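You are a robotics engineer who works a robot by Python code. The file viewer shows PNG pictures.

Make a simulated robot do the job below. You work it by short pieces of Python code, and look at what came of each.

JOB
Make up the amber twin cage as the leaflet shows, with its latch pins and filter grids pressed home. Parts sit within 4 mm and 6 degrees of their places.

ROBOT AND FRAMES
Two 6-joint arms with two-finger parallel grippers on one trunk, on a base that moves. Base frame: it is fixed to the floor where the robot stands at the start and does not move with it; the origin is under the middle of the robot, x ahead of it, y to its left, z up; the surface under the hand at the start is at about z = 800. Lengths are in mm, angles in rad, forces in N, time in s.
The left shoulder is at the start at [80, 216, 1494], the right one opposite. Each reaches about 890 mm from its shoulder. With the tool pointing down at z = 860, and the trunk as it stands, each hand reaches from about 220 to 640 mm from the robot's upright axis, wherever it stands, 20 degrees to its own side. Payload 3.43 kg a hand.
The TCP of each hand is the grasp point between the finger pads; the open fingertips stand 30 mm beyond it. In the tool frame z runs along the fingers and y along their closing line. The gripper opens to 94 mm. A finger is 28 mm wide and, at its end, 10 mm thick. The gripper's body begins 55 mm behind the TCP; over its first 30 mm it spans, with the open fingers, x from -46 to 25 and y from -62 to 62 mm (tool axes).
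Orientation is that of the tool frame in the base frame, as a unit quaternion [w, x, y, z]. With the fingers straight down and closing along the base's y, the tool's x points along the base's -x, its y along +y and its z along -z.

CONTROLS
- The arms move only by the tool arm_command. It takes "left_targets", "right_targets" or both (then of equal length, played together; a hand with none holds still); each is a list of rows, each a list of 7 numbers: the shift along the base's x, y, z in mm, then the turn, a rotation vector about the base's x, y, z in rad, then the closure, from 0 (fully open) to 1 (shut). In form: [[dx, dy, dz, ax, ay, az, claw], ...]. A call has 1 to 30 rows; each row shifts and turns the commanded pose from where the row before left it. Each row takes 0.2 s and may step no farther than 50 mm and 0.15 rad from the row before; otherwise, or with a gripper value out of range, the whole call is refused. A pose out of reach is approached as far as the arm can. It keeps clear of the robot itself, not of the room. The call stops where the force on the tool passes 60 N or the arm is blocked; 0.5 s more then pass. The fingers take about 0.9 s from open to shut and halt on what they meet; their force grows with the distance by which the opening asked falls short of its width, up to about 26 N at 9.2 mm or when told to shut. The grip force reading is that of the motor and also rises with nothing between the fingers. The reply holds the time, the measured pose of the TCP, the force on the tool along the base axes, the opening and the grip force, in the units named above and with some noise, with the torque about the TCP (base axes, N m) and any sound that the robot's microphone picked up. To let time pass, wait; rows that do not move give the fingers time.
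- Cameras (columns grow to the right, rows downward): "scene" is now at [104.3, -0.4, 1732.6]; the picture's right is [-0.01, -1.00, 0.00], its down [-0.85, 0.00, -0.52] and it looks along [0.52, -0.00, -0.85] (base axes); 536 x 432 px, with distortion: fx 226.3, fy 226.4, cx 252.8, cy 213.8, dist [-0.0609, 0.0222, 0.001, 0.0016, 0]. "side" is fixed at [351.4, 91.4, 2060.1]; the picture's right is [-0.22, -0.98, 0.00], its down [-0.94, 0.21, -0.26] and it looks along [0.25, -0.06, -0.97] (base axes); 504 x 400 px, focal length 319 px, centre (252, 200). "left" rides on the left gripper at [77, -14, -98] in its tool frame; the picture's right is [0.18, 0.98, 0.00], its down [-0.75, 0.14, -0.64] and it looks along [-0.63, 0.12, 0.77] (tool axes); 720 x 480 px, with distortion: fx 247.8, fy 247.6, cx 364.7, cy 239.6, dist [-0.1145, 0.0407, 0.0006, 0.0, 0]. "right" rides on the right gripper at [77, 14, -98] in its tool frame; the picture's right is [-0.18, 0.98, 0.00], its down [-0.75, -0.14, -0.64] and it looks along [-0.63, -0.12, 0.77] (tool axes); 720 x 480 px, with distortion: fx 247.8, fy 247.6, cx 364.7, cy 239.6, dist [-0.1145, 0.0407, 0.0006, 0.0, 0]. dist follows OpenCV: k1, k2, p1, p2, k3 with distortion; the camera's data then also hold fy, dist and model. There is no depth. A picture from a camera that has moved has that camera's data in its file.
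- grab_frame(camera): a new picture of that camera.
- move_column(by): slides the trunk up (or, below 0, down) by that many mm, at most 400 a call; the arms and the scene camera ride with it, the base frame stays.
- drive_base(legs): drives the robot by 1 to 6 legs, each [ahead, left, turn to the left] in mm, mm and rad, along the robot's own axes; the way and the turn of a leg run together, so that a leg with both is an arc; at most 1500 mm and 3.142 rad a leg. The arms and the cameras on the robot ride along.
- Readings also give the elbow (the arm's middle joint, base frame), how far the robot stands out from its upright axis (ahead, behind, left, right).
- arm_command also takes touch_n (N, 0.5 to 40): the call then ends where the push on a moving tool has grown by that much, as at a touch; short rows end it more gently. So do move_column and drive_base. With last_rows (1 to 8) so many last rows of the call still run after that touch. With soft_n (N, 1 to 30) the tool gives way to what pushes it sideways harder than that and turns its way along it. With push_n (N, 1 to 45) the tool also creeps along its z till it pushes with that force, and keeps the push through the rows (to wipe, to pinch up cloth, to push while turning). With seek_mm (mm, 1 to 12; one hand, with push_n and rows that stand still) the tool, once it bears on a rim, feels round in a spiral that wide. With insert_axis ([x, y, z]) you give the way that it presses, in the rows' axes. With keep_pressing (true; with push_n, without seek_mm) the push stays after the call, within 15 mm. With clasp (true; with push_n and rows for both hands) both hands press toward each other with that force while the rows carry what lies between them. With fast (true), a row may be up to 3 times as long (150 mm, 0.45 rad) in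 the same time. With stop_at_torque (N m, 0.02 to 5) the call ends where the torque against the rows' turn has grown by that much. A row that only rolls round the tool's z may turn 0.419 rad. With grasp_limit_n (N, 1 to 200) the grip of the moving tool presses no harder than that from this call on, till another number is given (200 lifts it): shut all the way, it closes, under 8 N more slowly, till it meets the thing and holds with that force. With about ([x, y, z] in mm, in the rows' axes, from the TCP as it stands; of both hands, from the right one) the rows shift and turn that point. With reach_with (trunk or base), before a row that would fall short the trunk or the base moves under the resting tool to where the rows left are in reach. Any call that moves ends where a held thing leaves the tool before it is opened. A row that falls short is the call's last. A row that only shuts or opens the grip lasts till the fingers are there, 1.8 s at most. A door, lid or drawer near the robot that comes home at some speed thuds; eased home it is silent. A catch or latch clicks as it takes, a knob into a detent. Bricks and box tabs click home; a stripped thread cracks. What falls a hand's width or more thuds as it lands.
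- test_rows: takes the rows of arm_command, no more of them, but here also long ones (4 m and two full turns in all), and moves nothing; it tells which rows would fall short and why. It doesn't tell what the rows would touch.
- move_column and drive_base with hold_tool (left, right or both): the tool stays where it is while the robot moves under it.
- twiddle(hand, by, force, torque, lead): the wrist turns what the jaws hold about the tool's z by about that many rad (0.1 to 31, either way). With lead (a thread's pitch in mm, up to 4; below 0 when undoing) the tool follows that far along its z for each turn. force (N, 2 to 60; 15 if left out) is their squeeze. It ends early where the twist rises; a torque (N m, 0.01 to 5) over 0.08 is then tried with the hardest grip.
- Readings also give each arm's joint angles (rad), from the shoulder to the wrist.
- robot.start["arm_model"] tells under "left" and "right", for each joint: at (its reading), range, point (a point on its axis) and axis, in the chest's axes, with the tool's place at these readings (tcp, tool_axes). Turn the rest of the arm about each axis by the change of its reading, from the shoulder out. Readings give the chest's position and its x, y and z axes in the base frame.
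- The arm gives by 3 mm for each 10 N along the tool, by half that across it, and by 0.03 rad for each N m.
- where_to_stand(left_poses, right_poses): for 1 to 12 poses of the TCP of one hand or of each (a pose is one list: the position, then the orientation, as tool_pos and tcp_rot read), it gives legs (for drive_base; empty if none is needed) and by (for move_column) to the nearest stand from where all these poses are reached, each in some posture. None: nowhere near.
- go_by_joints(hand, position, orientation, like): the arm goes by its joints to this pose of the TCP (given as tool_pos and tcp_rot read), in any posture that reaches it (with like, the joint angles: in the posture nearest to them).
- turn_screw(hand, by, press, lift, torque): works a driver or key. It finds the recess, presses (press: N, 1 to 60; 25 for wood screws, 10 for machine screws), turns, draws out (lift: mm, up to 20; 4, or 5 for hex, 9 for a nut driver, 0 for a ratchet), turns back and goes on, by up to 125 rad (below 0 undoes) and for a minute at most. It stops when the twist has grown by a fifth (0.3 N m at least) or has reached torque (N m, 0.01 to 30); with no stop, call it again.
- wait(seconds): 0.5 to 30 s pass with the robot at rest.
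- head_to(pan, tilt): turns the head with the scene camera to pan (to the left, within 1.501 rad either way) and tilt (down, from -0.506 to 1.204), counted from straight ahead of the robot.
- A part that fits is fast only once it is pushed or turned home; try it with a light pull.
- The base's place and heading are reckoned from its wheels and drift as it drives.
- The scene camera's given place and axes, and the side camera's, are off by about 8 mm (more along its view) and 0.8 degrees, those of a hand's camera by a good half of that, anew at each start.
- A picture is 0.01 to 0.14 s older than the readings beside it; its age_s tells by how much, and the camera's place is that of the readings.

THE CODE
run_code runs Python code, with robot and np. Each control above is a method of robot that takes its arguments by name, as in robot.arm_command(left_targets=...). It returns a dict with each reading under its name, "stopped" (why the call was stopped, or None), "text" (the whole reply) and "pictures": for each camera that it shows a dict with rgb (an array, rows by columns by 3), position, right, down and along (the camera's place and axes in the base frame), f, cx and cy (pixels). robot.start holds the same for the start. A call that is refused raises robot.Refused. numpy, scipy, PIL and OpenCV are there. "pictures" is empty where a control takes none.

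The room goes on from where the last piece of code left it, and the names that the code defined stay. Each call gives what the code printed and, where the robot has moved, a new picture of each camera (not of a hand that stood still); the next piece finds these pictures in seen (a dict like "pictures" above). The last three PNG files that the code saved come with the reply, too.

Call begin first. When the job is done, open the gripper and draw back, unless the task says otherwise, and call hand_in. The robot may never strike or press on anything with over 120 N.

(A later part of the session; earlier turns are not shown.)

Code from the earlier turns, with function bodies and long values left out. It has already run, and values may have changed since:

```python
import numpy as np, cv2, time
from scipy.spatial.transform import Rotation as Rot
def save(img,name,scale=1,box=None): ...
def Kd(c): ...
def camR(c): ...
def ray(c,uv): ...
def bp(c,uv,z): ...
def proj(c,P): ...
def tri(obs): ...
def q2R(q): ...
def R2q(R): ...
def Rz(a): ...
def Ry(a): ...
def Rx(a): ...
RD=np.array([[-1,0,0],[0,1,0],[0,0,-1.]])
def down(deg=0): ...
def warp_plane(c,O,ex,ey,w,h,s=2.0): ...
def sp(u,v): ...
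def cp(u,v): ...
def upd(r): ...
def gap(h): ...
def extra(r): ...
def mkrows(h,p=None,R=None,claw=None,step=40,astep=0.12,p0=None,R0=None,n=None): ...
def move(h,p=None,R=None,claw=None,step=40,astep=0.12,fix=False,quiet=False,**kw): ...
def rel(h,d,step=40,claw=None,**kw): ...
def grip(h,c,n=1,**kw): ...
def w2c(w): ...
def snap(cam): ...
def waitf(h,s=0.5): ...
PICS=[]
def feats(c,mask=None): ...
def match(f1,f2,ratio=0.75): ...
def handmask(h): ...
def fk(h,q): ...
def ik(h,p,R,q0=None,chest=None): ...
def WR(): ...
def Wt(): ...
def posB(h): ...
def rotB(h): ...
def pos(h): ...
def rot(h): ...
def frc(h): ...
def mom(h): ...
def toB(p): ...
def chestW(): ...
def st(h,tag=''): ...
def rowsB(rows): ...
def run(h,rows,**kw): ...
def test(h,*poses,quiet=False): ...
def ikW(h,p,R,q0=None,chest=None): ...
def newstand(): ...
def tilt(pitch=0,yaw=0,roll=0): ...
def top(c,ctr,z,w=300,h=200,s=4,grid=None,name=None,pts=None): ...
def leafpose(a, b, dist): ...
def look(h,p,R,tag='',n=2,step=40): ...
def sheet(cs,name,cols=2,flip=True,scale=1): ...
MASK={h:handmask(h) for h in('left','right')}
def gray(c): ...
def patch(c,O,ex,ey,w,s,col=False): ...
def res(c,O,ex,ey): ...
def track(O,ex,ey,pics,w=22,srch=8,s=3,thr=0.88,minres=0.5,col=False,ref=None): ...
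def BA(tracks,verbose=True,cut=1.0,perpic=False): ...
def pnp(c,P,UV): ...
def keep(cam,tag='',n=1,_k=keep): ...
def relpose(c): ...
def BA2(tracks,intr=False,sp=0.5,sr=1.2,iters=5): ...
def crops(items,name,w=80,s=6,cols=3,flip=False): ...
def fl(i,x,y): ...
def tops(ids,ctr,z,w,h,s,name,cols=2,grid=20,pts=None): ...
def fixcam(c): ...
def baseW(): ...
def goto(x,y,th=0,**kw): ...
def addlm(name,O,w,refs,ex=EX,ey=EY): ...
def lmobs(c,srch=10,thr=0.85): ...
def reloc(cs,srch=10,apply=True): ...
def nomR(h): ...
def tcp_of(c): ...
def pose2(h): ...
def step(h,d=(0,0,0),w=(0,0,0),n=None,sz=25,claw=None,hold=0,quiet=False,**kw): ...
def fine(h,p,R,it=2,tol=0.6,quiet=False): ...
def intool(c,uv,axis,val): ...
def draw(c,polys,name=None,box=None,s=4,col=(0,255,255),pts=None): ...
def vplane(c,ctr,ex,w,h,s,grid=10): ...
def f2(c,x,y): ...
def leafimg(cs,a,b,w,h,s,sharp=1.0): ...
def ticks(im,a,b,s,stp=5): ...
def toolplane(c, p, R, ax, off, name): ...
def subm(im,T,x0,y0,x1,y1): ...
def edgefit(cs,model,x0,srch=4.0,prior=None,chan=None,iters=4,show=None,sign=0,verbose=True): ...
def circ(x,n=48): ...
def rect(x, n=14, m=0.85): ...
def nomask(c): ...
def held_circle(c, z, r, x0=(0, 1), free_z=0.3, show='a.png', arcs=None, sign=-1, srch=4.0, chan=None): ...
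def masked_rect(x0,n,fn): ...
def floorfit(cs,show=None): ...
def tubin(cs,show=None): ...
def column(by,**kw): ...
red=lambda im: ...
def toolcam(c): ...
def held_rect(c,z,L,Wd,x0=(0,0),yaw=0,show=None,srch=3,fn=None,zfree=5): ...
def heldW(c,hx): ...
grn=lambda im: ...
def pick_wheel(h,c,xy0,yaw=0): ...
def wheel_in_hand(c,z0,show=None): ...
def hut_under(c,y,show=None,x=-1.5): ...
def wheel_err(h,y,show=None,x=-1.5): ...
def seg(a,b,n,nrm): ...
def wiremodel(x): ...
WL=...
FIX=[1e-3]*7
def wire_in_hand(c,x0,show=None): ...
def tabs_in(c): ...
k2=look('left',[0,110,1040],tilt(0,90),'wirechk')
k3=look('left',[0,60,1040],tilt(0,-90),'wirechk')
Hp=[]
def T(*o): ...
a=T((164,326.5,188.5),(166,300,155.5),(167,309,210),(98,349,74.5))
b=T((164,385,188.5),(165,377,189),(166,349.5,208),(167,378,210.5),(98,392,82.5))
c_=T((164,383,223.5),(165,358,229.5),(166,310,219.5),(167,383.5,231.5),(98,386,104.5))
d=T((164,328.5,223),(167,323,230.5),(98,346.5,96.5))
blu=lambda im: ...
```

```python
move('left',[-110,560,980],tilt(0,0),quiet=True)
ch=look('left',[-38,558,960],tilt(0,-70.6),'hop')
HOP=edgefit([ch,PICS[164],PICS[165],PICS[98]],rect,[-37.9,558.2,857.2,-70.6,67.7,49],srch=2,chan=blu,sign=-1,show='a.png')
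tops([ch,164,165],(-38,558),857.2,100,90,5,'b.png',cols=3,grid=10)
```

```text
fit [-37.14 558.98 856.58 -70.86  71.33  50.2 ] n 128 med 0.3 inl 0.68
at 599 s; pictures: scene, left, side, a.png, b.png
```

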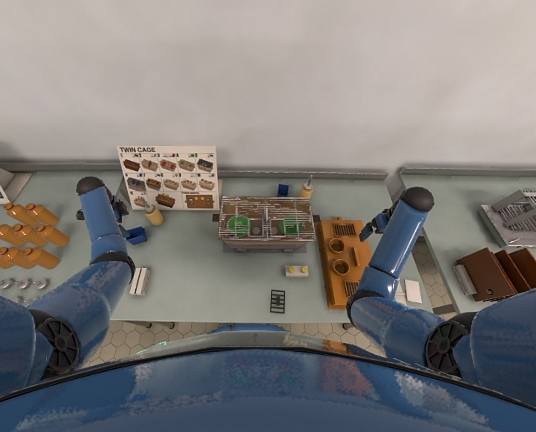

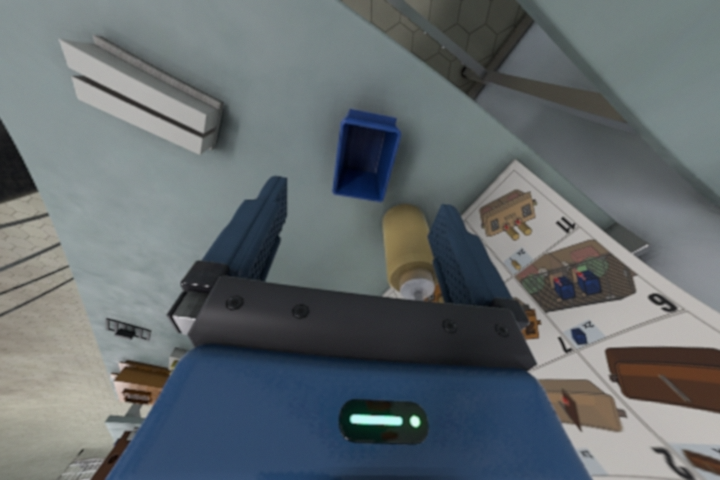

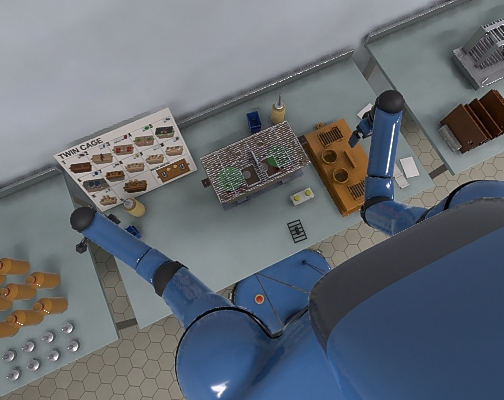

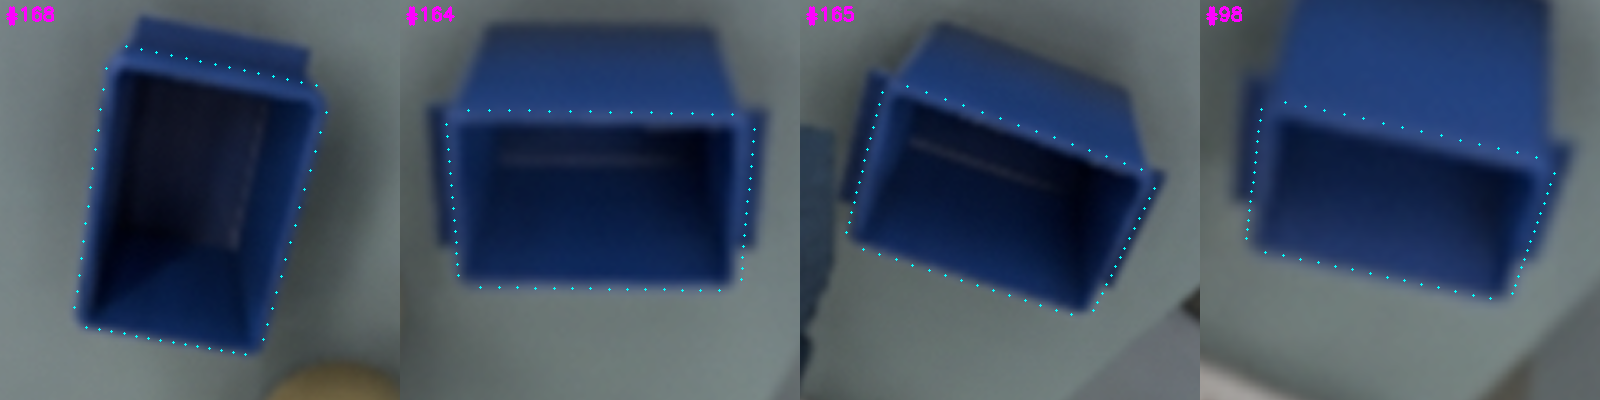

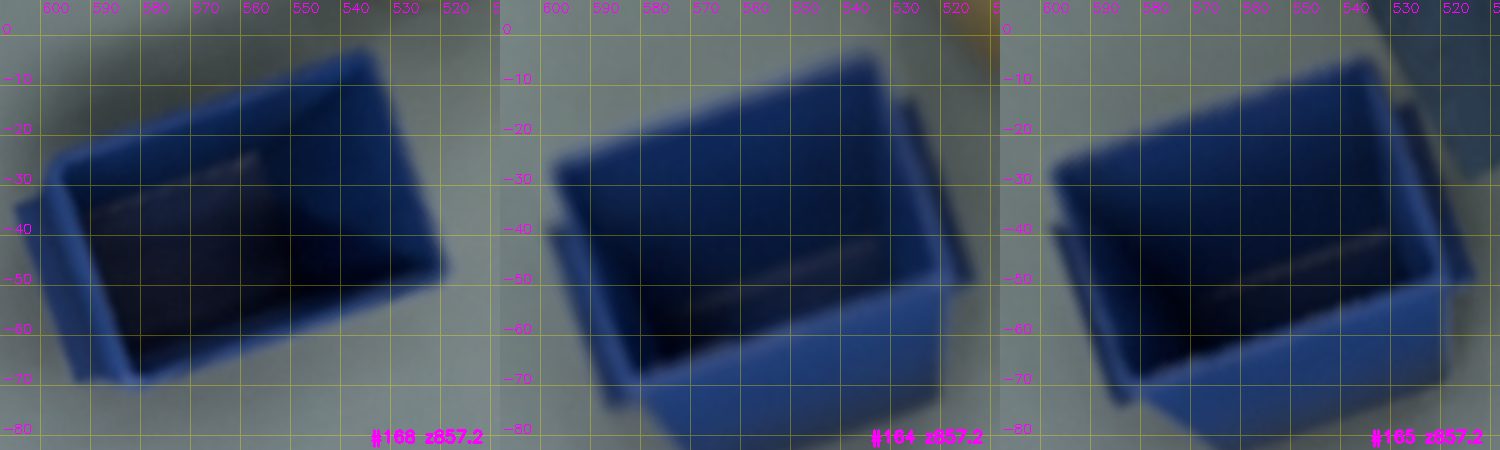

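```python
def hopmod(ends=(1,)):
    P,N=rect([0,0,0,0,68,49],n=24,m=0.85);m=(np.abs(N[:,1])>0.5)|np.isin(np.round(N[:,0]),ends)
    def mod(x):
        P,N=rect(x,n=24,m=0.85);return P[m],N[m]
    return mod
def pick_hopper(h,c,x0):
    x=edgefit([c],hopmod(),[*x0[:2],857.2,x0[3],68,49],prior=[5,5,0.3,3,0.01,0.3],srch=3,chan=blu,sign=-1);p,R=tcp_of(c)
    step(h,[x[0]-p[0],x[1]-p[1],905-p[2]],w=Rot.from_matrix(tilt(0,x[3])@R.T).as_rotvec(),claw=w2c(64),sz=12,touch_n=5);upd(robot.wait(seconds=0.5))
    c=keep(h,'hop',2);x=edgefit([nomask(c)],hopmod(),x,prior=[5,5,0.3,3,0.01,0.3],srch=3,chan=blu,sign=-1);p,R=tcp_of(c)
    off=R@np.array([0,-0.9 if h=='left' else 0.2,0])
    step(h,[x[0]-p[0]+off[0],x[1]-p[1]+off[1],875-p[2]],sz=6,touch_n=4)
    grip(h,1.0,grasp_limit_n=200);waitf(h)
    c0=keep(h,'hop',2);p0,R0=tcp_of(c0);print(p0)
    step(h,[0,0,40],sz=8);upd(robot.wait(seconds=0.5))
    c=keep(h,'hop',2)
    save(np.hstack([top(toolcam(k),(0,0),857.2-p0[2],80,110,7,grid=5) for k in(c0,c)]),'a.png')
    return c,p0
c,p0=pick_hopper('left',ch,[-36.8,558.4,857.2,-70.7])
```

```text
fit [-36.65 557.74 857.23 -70.71  68.    50.22] n 72 med 0.09 inl 1.0
 left pos [-35.8 557.2 902.9] yaw -70.7 z [ 0.006 -0.003 -1.   ] F [-0.2 -0.8  0. ] M [-0.   -0.01 -0.03] gap 63.7 grip 0.0 stop: None t 602.0
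fit [-37.86 557.37 857.19 -70.72  68.    50.02] n 72 med 0.11 inl 1.0
 left pos [-35.3 556.3 875. ] yaw -70.7 z [ 0.006 -0.003 -1.   ] F [-0.3  0.3 -0.7] M [-0.   -0.01  0.01] gap 63.7 grip 0.0 stop: None t 604.0
grip left pos [-35.1 556.2 874.9] yaw -70.7 z [ 0.003 -0.003 -1.   ] F [-0.5  0.5  1.2] M [ 0.    0.   -0.02] gap 48.8 grip 25.7 stop: None t 605.3
wait left pos [-35.3 556.1 874.9] yaw -70.7 z [ 0.006 -0.003 -1.   ] F [0.1 1.  0.1] M [ 0.01 -0.   -0.03] gap 48.8 grip 26.2 stop: None t 605.8
[-37.342 556.025 875.496]
 left pos [-36.4 558.1 915.3] yaw -70.7 z [ 0.003 -0.003 -1.   ] F [-0.1  0.3 -0.9] M [0.02 0.03 0.  ] gap 48.8 grip 25.9 stop: None t 607.3
at 608 s; pictures: scene, left, side, a.png
```

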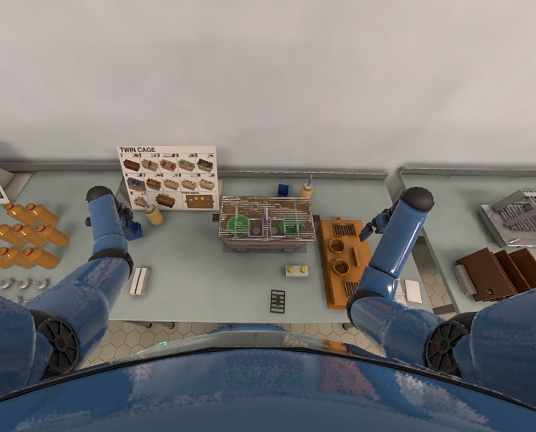

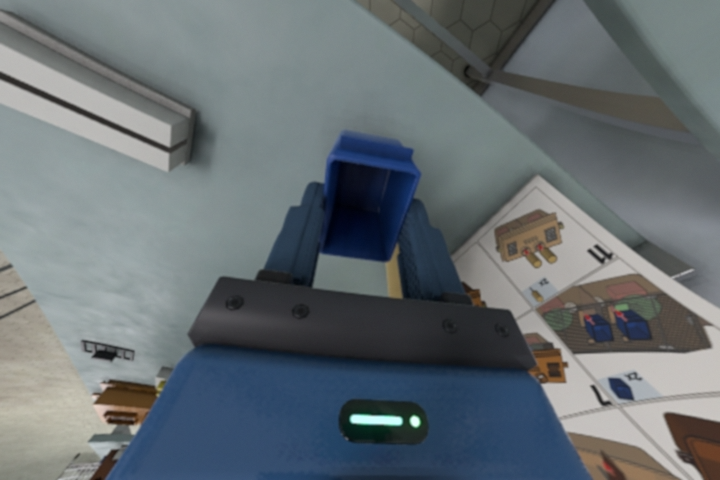

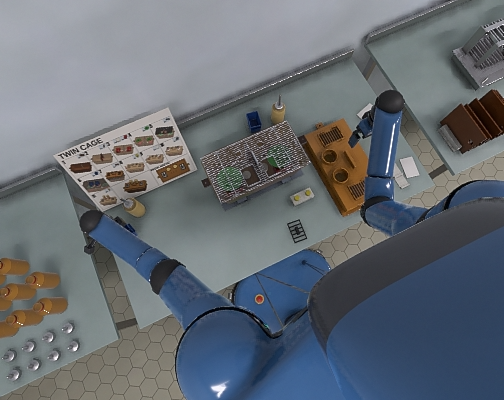

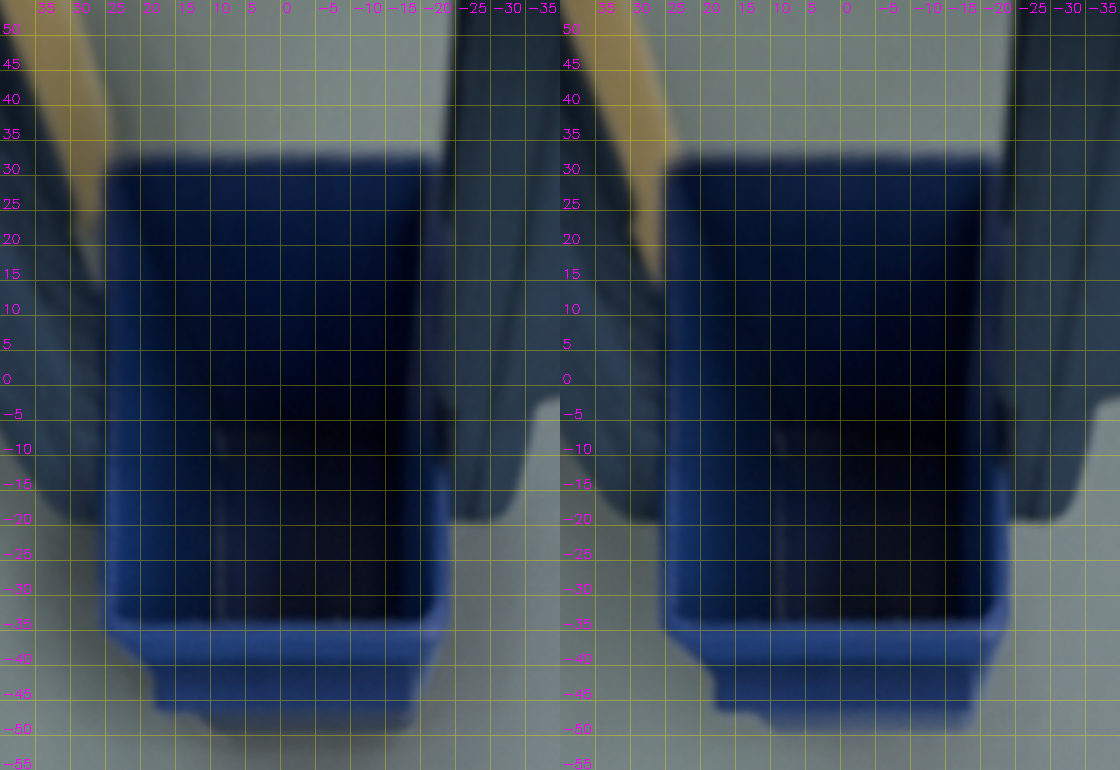

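```python
hoff=np.array([-1.2,0.75,-18.3])
def hole_err(h,side,hoff,show=None):
    upd(robot.wait(seconds=0.5));c=keep(h,'hopplace',3);d=dict(c)
    im=c['rgb'].astype(np.float32);bad=cv2.dilate((blu(im)>14).astype(np.uint8),np.ones((5,5),np.uint8))>0
    m=np.where(bad,0,255).astype(np.uint8);m[270:]=0;d['mask']=m
    x=edgefit([d],wiremodel,np.r_[0,-0.3,941.3,0,0,0,WL[6:]],prior=[5,5,1,1,3,3]+FIX,srch=2.4,ridge=True,show=show)
    hole=x[:3]+Rz(np.radians(x[3]))@np.array([(WL[6]+WL[7])/2,side*(WL[8]+WL[9])/2,0])
    p,R=tcp_of(c);hp=p+R@RD.T@(hoff-[0,0,15]);yaw=np.degrees(np.arctan2(-R[0,1],R[1,1]))
    print('tcp',p,'hole',hole,'err',(hp-hole).round(2),'yaw err',round(yaw-x[3],2),'axis',R[:,2]);return hp-hole,yaw-x[3],c
if test('left',([-70,500,1030],tilt(0,-35)),([-47,200,1032],tilt(0,0)),([-46,41,1032],None),([-46,41,974],None)):
    move('left',[-70,500,1030],tilt(0,-35),step=20,astep=0.08,quiet=True)
    move('left',[-47,200,1032],tilt(0,0),step=25,astep=0.08,quiet=True)
    move('left',[-46.3,41,1032],tilt(0,0),step=20,quiet=True);fine('left',[-46.3,41,1027],tilt(0,0),it=1)
    e,ey,c=hole_err('left',1,hoff,'a.png')
```

```text
left 8 rows: every row is in reach
fine left [ -47.5   40.9 1025.4] err [-1.2 -0.1 -1.6] [ 1.6 -3.2 -5.2] F [-0.6 -0.1 -1.2]
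fit [ -1.38  -0.25 939.48   0.05  -0.78  -1.45 -84.18 -10.95  15.38  68.66 120.11 182.71  99.83] n 110 med 0.11 inl 0.95
tcp [ -47.957   40.632 1025.271] hole [-48.981  41.73  939.479] err [-0.09 -0.29 52.49] yaw err -0.4 axis [ 0.002  0.002 -1.   ]
at 616 s; pictures: scene, left, side, a.png
```

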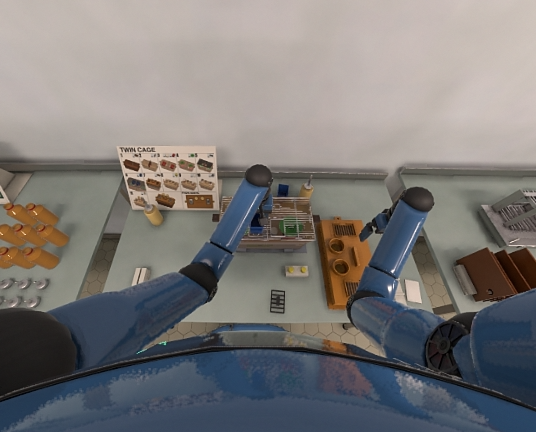

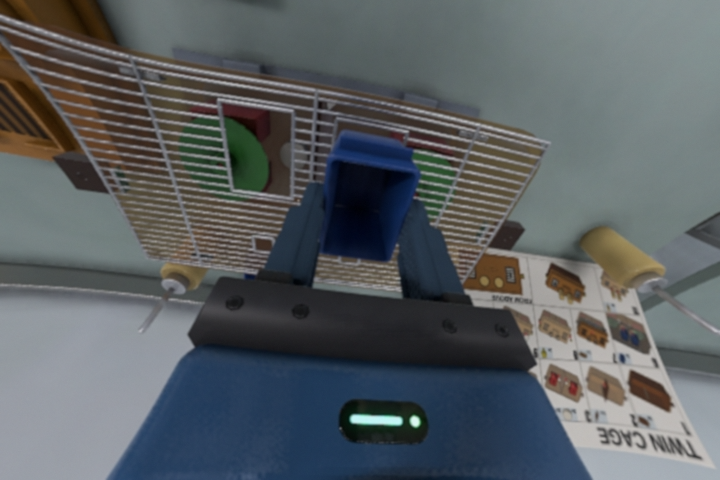

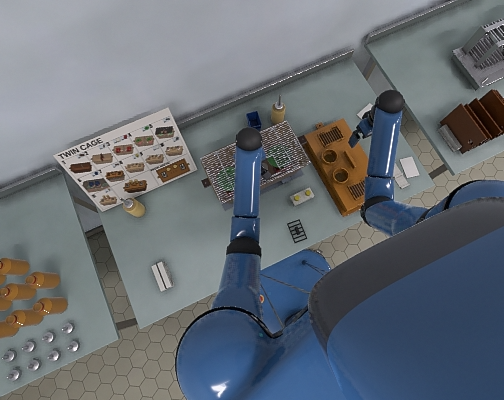

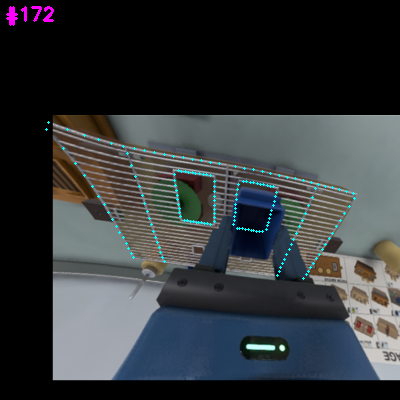

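```python
def seat_hopper(h,side,hoff,e,ey):
    r=step(h,[-e[0],-e[1],-(e[2]-18)],w=[0,0,-np.radians(ey)],sz=5,touch_n=3,hold=2)
    if r['stopped']: return False
    e,ey,c=hole_err(h,side,hoff)
    r=step(h,[-0.8*e[0],-0.8*e[1],-3],w=[0,0,-0.8*np.radians(ey)],hold=2,touch_n=3,quiet=True)
    r=step(h,[0,0,-19],sz=1,touch_n=3)
    e,ey,c=hole_err(h,side,hoff);return e
e=seat_hopper('left',1,hoff,e,ey)
```

```text
left pos [-47.4  44.2 991.1] yaw -0.0 z [ 0.006  0.003 -1.   ] F [1.5 0.1 0.8] M [-0.   -0.13 -0.05] gap 48.8 grip 25.8 stop: None t 618.1
fit [ -0.75   0.68 941.24   0.09  -2.09  -0.47 -84.18 -10.95  15.38  68.66 120.11 182.71  99.83] n 89 med 0.1 inl 0.98
tcp [-47.801  43.467 992.064] hole [-48.382  42.62  941.244] err [-0.42  1.68 17.52] yaw err -0.01 axis [ 0.006  0.002 -1.   ]
 left pos [-46.1  41.1 974.8] yaw -0.0 z [ 0.006  0.001 -1.   ] F [ 2.5  0.1 -1.1] M [-0.02 -0.12 -0.07] gap 48.8 grip 25.5 stop: stopped in row 16 (left hand): the force on the tool changed by as much as was asked; the commanded pose now lies on the row's line, as far along as the tool got t 623.1
   >> stopped in row 16 (left hand): the force on the tool changed by as much as was asked; the commanded pose now lies on the row's line, as far along as the tool got
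fit [  0.21   0.13 940.38   0.1   -1.01   1.3  -84.18 -10.95  15.38  68.66 120.11 182.71  99.83] n 84 med 0.1 inl 0.99
tcp [-45.849  41.424 974.163] hole [-47.428  42.071 940.375] err [0.57 0.21 0.48] yaw err -0.02 axis [ 0.006  0.003 -1.   ]
at 624 s; pictures: scene, left, side
```

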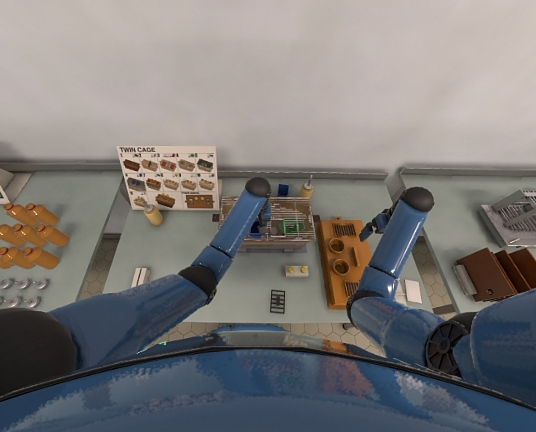

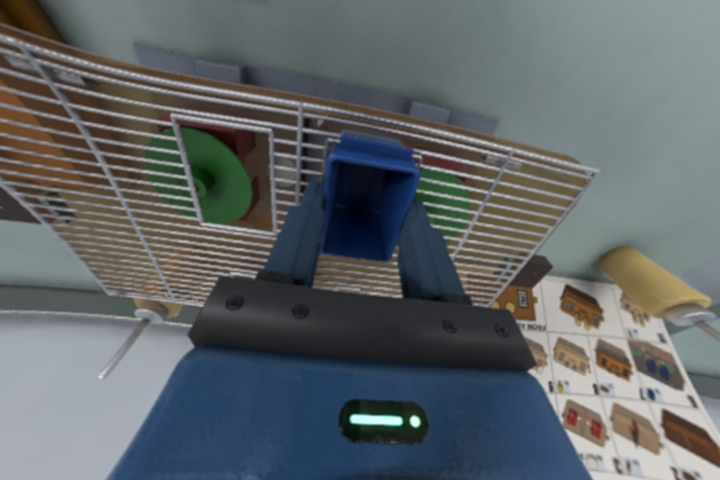

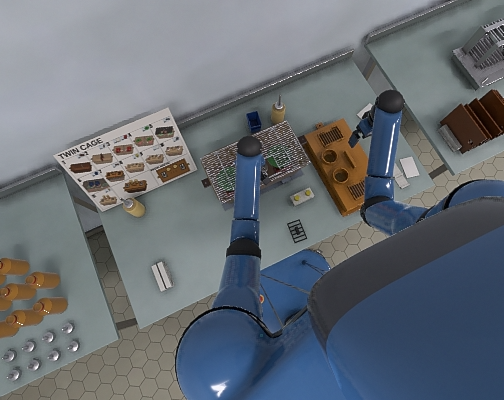

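```python
grip('left',w2c(57));step('left',[0,0,45],sz=8,quiet=True)
k1=look('left',[-10,41,1045],tilt(0,0),'hopchk')
def hopchk(k,side):
    d=dict(k);im=k['rgb'].astype(np.float32);bad=cv2.dilate((blu(im)>14).astype(np.uint8),np.ones((5,5),np.uint8))>0
    m=np.where(bad,0,255).astype(np.uint8);m[270:]=0;d['mask']=m
    x=edgefit([d],wiremodel,np.r_[0,-0.3,941.3,0,0,0,WL[6:]],prior=[5,5,1,1,3,3]+FIX,srch=2.4,ridge=True)
    hole=x[:3]+Rz(np.radians(x[3]))@np.array([(WL[6]+WL[7])/2,side*(WL[8]+WL[9])/2,0])
    y=edgefit([nomask(k)],hopmod(),[*hole[:2],x[2]+16,0,68,50],prior=[5,5,2,3,0.01,0.01],srch=3,chan=blu,sign=-1);print('hopper - hole',y[:3]-hole,y[3]-x[3])
hopchk(k1,1)
tops([k1],(-46,30),957,140,120,7,'a.png',cols=1,grid=10)
```

```text
grip left pos [-46.4  40.9 974.8] yaw -0.0 z [ 0.006  0.003 -1.   ] F [-0.4 -1.  -0.1] M [-0.01 -0.03 -0.02] gap 56.9 grip 0.1 stop: None t 624.5
fit [ -0.57   0.35 939.5    0.04   1.48  -0.91 -84.18 -10.95  15.38  68.66 120.11 182.71  99.83] n 97 med 0.12 inl 0.95
fit [-46.77  42.48 954.56   0.19  68.    50.  ] n 72 med 0.09 inl 0.99
hopper - hole [ 1.397  0.138 15.064] 0.14541508232072486
at 627 s; pictures: scene, left, side, a.png
```

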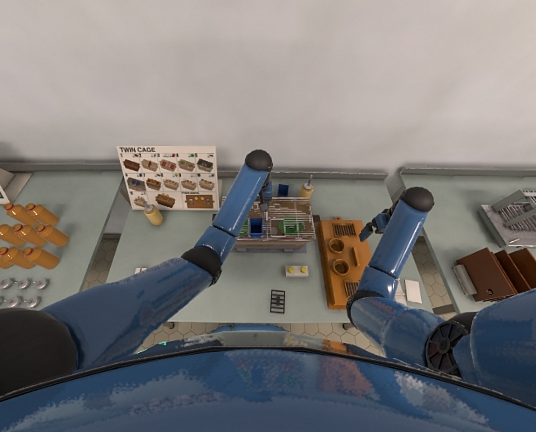

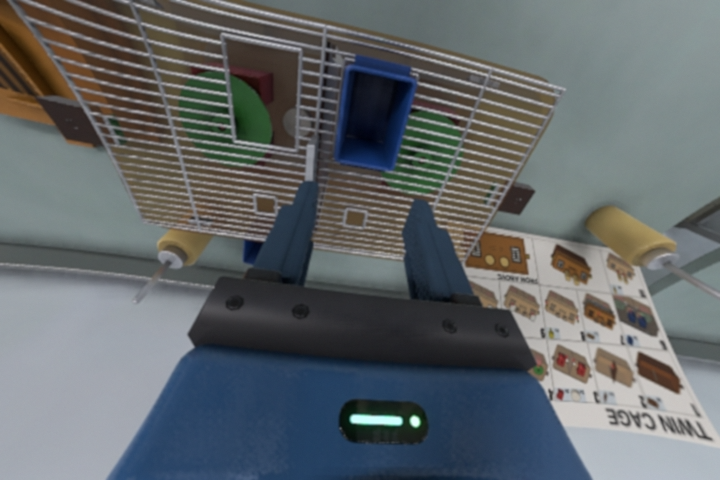

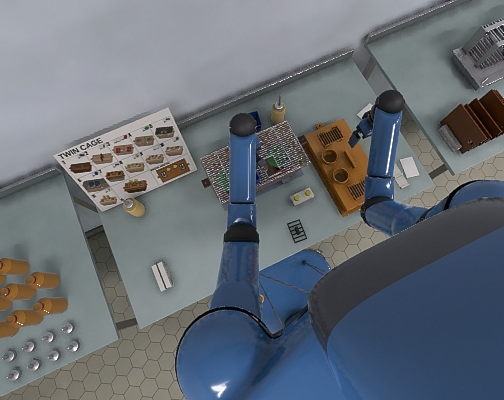

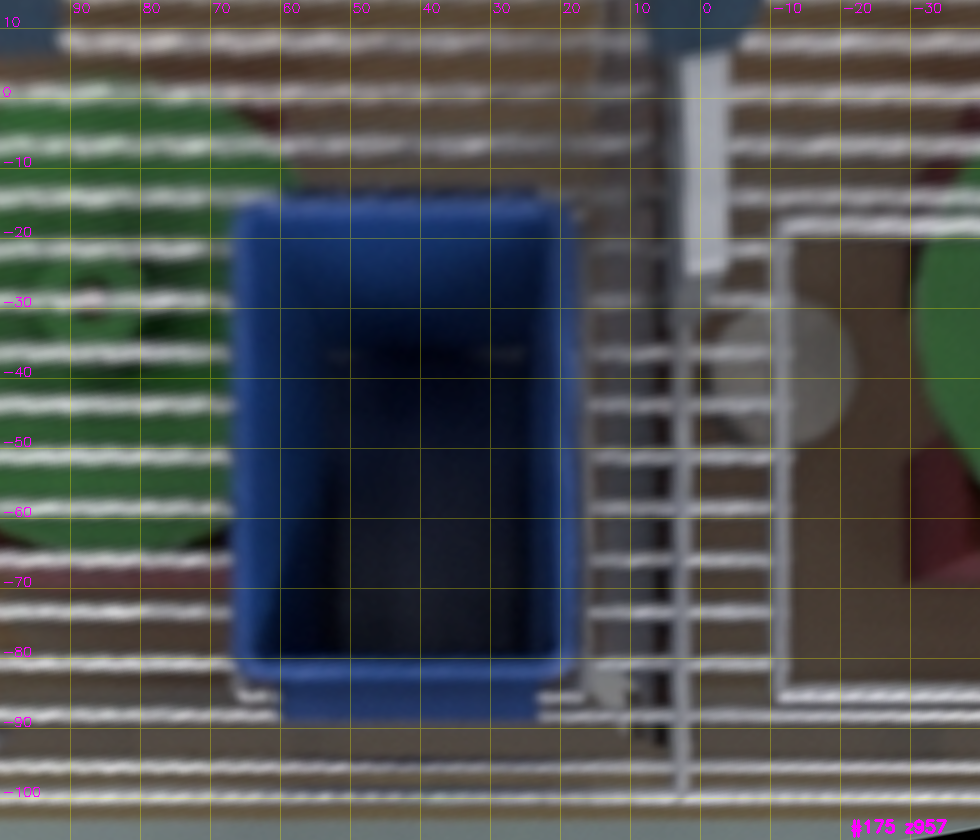

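```python
move('left',[-60,250,1060],tilt(10,0),claw=0,quiet=True);move('left',[-150,320,1150],tilt(40,0),quiet=True)
move('right',[-80,-250,1040],tilt(0,-20),quiet=True)
goto(-543,60,np.radians(20));upd(robot.wait(seconds=0.5))
L=[keep('left','loc',2),keep('right','loc',2)]
L.append(look('right',[-130,-100,1020],tilt(0,0),'loc'))
L.append(look('right',[100,0,1045],tilt(0,0),'loc'))
L.append(look('right',[205,-70,1045],tilt(0,0),'hop'))
reloc(L)
sheet(L,'a.png')
HR=edgefit([L[-1],PICS[102],PICS[103],PICS[104]],hopmod(),[213,-80,857.2,0,68,50],prior=[20,20,1,10,0.01,0.01],srch=8,chan=blu,sign=-1,iters=6,show='b.png')
```

```text
drive stop: None [-539.194   59.151    0.345]
skip [-130, -100, 1020]
reloc dx,dy,dth(mrad) [ 0.57 -2.54  2.41] shift at tub [ 0.71 -1.23  0.  ]
 pic 176 17 med 0.19 [ 0.7 -0.3  0.1 -0.5  0.2  0.4] {}
 pic 177 4 med 0.13 [ 0.1  0.2  0.1  0.4 -0.  -0.3] {'tabR': 0.1}
 pic 178 6 med 0.13 [ 0.   0.6 -0.5  0.1 -0.2 -0.4] {}
fit [214.28 -86.89 855.85  11.89  68.    50.  ] n 148 med 0.73 inl 0.4
at 639 s; pictures: scene, right, left, side, a.png, b.png
```

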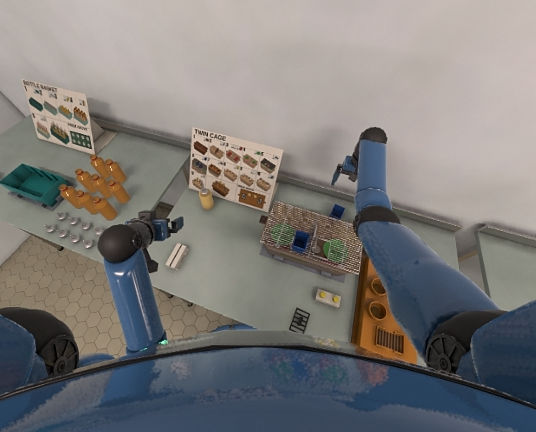

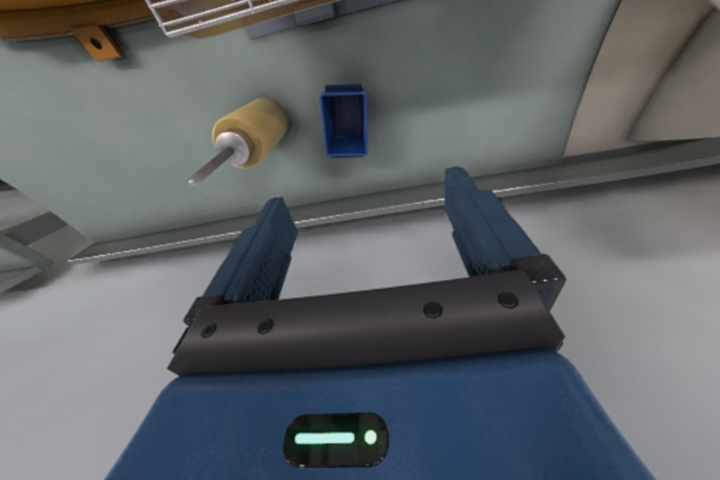

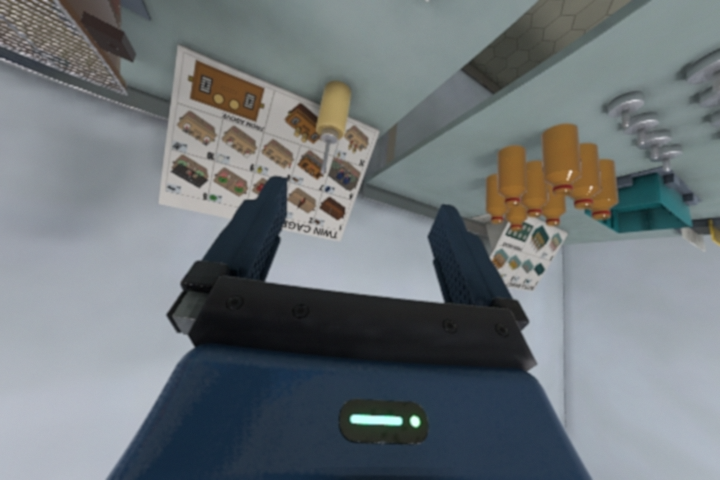

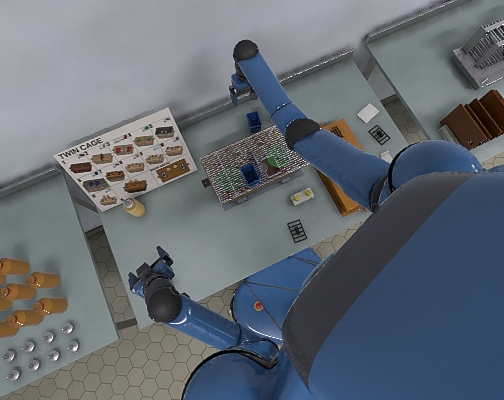

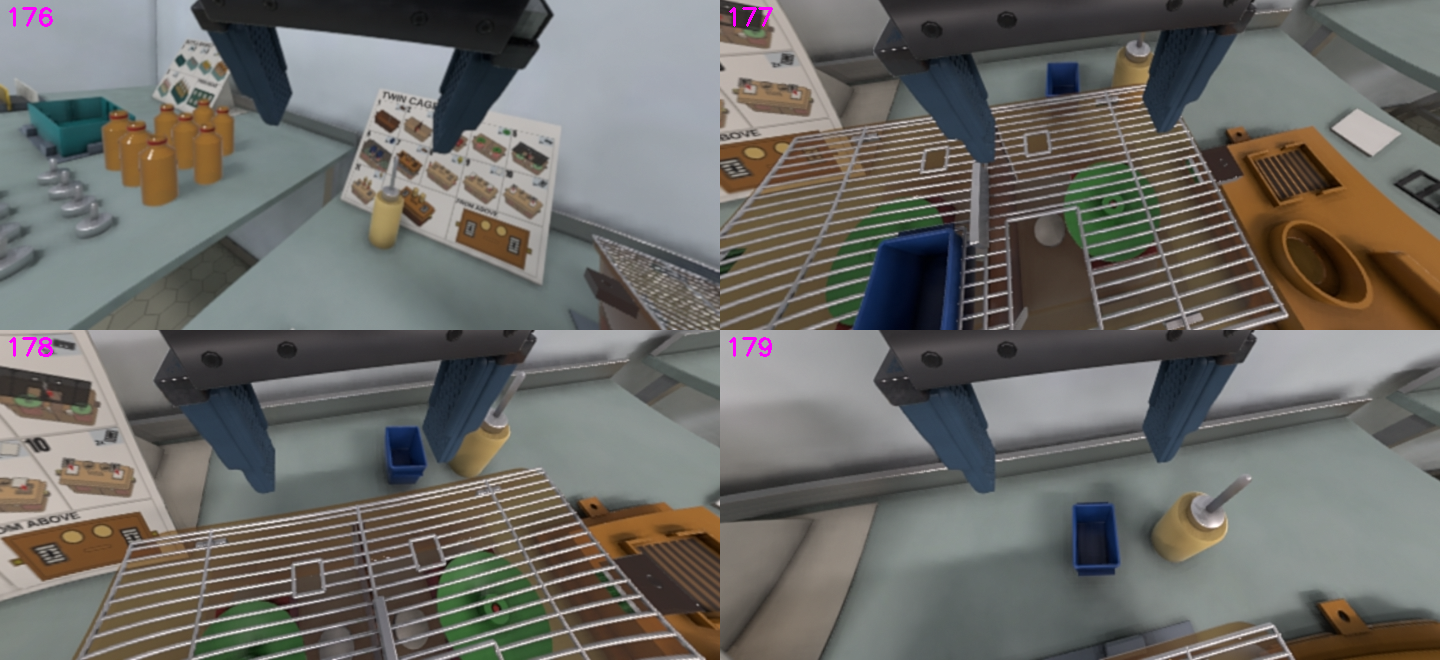

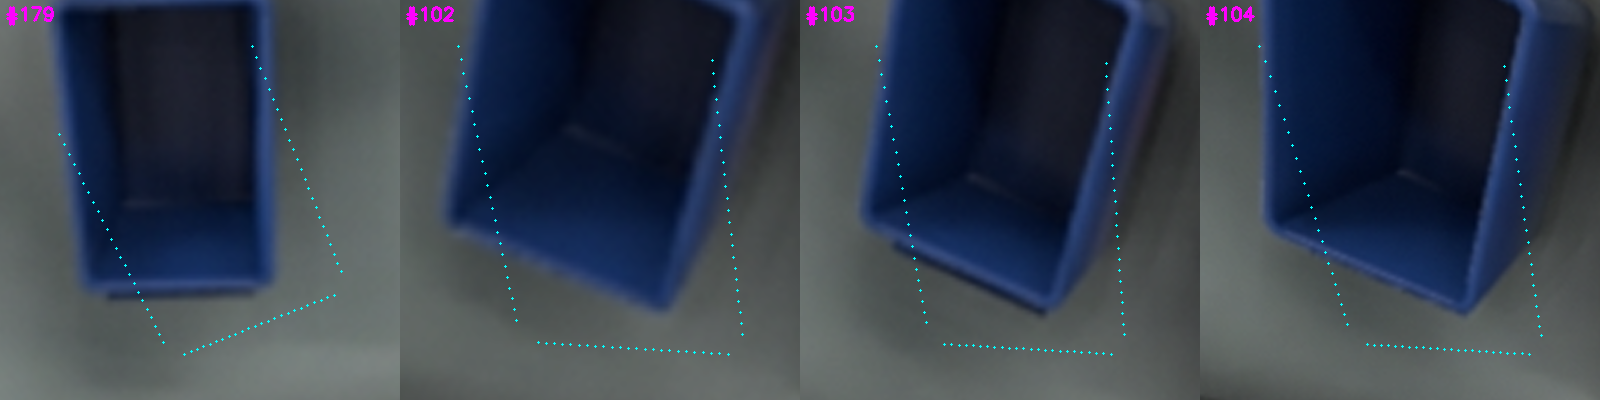

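```python
import inspect
c=PICS[179]
for uv in [(321,96),(368,93),(367,156),(326,157)]:
    print(bp(c,uv,857.2))
tops([179],(200,-87),857.2,160,160,4,'a.png')
```

```text
[ 164.622 -109.495  857.2  ]
[171.438 -60.267 857.2  ]
[239.205 -73.926 857.2  ]
[ 230.979 -122.759  857.2  ]
at 639 s; pictures: a.png
```

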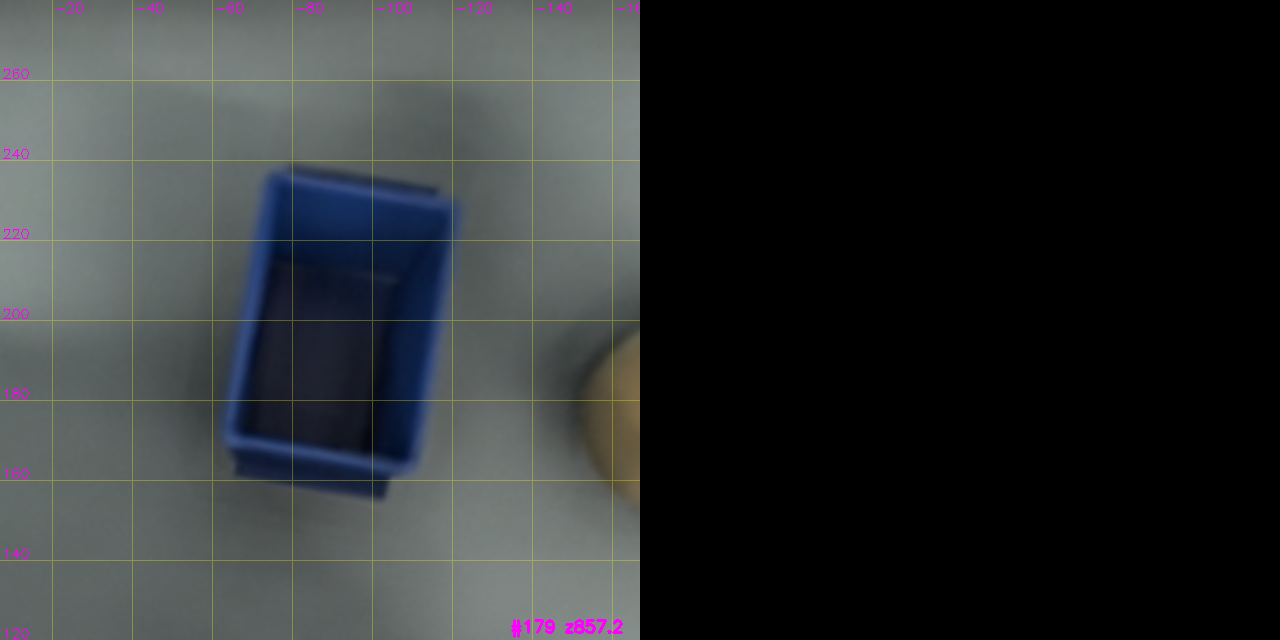

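```python
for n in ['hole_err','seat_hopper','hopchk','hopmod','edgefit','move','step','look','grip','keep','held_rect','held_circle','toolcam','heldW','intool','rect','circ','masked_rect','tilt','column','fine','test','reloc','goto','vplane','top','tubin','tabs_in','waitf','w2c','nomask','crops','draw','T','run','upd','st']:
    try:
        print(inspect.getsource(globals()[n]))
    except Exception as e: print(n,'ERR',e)
HR=edgefit([PICS[179]],hopmod(),[201,-91,857.2,-10,68,49],prior=[5,5,0.3,3,0.01,0.3],srch=3,chan=blu,sign=-1,show='a.png')
```

```text
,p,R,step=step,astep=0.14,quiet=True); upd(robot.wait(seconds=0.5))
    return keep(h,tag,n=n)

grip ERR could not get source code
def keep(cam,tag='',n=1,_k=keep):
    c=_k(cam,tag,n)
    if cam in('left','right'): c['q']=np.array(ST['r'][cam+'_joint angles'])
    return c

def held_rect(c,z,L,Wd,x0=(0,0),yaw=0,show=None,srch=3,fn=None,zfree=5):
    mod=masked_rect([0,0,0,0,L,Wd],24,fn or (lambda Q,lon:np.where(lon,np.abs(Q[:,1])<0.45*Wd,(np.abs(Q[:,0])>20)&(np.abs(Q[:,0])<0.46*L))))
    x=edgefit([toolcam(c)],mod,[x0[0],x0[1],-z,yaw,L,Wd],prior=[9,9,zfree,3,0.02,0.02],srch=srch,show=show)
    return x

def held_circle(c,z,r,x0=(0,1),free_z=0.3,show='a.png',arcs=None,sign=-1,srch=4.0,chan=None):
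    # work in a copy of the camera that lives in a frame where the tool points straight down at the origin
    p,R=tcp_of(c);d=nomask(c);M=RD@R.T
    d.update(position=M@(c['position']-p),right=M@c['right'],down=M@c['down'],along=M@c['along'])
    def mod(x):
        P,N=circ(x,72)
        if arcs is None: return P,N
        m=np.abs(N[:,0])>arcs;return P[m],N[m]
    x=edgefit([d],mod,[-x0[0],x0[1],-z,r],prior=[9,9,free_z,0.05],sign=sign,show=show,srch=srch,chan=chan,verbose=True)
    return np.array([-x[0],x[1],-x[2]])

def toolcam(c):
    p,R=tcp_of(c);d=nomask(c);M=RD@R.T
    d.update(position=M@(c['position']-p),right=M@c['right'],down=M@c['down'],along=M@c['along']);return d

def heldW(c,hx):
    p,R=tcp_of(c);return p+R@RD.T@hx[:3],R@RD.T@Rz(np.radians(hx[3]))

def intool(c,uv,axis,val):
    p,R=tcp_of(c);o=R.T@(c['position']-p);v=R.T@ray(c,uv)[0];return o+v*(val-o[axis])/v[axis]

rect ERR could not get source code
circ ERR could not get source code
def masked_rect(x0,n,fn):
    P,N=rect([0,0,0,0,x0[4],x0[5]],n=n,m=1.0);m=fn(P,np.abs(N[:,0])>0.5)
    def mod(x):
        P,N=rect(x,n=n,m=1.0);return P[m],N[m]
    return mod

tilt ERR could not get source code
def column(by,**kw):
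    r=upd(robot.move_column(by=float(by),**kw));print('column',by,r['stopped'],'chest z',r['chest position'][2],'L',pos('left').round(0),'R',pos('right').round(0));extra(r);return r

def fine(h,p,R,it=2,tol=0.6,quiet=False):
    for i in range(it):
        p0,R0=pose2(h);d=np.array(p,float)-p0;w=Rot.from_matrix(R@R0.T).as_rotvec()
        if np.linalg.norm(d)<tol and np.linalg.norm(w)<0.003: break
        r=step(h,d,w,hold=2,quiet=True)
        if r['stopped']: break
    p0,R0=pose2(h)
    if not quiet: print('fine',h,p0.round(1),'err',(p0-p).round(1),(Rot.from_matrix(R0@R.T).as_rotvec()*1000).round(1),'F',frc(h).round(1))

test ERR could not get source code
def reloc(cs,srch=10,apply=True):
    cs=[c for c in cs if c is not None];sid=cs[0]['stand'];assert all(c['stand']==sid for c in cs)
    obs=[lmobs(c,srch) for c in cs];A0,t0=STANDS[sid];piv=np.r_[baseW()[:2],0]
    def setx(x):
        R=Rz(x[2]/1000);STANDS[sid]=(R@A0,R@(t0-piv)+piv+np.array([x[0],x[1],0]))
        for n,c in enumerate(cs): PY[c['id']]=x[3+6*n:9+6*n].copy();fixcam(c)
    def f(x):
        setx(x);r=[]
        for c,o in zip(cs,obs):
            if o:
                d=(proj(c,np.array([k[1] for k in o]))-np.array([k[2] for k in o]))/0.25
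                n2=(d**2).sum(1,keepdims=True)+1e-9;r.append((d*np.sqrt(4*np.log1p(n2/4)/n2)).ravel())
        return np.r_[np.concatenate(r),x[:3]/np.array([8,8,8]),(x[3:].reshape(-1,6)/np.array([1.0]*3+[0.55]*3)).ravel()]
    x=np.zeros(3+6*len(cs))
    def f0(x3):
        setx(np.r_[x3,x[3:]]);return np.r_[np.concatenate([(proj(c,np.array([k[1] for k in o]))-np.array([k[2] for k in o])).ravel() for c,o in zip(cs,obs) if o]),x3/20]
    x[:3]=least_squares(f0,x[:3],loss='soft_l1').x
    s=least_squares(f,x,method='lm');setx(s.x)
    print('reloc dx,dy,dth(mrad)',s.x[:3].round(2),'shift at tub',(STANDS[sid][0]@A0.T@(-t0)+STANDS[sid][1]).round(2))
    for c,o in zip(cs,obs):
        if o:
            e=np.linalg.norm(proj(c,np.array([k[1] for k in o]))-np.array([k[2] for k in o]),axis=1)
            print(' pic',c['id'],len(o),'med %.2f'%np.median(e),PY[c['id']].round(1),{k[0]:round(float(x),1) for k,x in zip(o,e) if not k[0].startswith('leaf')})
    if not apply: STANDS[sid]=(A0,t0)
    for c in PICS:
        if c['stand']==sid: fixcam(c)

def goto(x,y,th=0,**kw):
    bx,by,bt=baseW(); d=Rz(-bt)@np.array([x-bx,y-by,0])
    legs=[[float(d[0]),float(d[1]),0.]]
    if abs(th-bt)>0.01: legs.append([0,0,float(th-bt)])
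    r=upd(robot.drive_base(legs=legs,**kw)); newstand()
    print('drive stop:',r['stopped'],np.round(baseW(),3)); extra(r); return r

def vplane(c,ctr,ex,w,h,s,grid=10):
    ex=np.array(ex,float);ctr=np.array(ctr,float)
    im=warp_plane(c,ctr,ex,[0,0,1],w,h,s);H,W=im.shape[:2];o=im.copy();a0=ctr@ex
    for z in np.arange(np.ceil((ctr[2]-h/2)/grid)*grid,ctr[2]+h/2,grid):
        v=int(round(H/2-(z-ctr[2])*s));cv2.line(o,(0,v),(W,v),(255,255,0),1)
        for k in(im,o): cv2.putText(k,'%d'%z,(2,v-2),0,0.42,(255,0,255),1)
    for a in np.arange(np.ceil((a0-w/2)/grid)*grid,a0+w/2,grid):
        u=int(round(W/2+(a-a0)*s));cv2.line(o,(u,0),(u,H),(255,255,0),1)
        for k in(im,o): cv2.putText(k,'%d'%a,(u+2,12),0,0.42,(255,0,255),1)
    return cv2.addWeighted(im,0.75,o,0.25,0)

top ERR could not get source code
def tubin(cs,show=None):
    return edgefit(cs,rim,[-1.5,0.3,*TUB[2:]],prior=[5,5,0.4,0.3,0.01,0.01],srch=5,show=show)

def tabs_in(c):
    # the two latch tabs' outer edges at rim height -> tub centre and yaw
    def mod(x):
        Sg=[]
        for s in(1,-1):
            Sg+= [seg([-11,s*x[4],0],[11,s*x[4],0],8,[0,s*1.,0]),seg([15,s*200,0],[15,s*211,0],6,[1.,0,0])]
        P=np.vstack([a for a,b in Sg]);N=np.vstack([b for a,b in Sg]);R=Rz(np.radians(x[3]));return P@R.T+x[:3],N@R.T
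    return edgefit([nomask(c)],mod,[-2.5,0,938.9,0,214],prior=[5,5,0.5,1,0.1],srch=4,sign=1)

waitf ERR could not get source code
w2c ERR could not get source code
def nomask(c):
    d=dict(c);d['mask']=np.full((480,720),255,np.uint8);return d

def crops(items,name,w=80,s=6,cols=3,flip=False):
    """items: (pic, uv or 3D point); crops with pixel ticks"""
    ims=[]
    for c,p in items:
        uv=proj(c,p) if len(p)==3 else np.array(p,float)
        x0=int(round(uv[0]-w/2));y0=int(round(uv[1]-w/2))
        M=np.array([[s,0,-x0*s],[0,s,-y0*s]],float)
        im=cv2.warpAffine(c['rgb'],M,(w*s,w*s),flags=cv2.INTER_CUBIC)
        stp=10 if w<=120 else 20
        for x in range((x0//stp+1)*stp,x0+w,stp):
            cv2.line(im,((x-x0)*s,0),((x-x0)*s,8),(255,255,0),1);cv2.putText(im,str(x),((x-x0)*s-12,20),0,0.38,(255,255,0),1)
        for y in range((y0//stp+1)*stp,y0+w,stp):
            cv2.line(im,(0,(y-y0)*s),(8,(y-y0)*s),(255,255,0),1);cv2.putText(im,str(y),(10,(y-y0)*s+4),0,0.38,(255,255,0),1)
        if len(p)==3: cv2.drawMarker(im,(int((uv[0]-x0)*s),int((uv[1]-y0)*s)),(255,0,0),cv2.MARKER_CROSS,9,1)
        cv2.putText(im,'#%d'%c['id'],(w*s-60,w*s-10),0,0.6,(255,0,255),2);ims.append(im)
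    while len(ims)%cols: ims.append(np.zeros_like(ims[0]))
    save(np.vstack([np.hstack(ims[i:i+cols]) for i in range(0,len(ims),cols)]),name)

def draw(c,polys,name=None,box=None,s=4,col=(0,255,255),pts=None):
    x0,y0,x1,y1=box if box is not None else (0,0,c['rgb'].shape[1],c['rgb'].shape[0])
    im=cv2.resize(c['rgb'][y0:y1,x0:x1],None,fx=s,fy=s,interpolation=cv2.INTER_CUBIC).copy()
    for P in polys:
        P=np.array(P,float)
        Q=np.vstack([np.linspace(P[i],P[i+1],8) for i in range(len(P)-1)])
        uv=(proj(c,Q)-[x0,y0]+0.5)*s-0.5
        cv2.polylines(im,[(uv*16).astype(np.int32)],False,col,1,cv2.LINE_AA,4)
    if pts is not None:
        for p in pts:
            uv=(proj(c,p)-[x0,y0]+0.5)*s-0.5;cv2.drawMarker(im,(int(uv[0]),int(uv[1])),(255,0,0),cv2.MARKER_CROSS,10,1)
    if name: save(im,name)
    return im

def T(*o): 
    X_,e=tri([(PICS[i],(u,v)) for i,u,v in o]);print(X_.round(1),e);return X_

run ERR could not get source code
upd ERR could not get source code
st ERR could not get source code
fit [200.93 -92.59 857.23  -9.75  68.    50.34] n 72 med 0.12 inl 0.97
at 639 s; pictures: a.png
```

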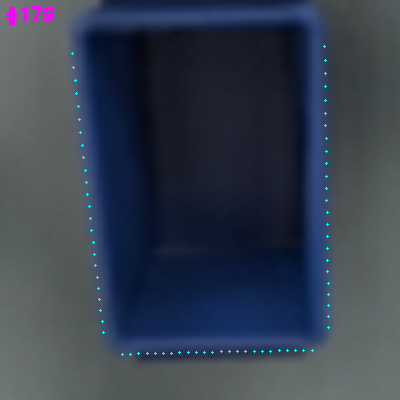

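```python
print(test('right',((201,-92.6,1045),tilt(0,-9.75))))
move('right',(201,-92.6,1045),tilt(0,-9.75))
print(pos('left'),chestW())
```

```text
right 1 rows: every row is in reach
True
 right pos [ 201.9  -94.4 1043. ] yaw -10.0 z [ 0.     0.002 -1.   ] F [0.4 0.1 0.4] M [-0.02  0.01  0.  ] gap 93.7 grip 0.1 stop: None t 640.0
[-239.288  443.039 1151.1  ] (array([-541.893,   56.262, 1490.2  ]), array([[ 0.94, -0.34,  0.  ],
       [ 0.34,  0.94, -0.  ],
       [ 0.  ,  0.  ,  1.  ]]))
at 640 s; pictures: scene, right, side
```

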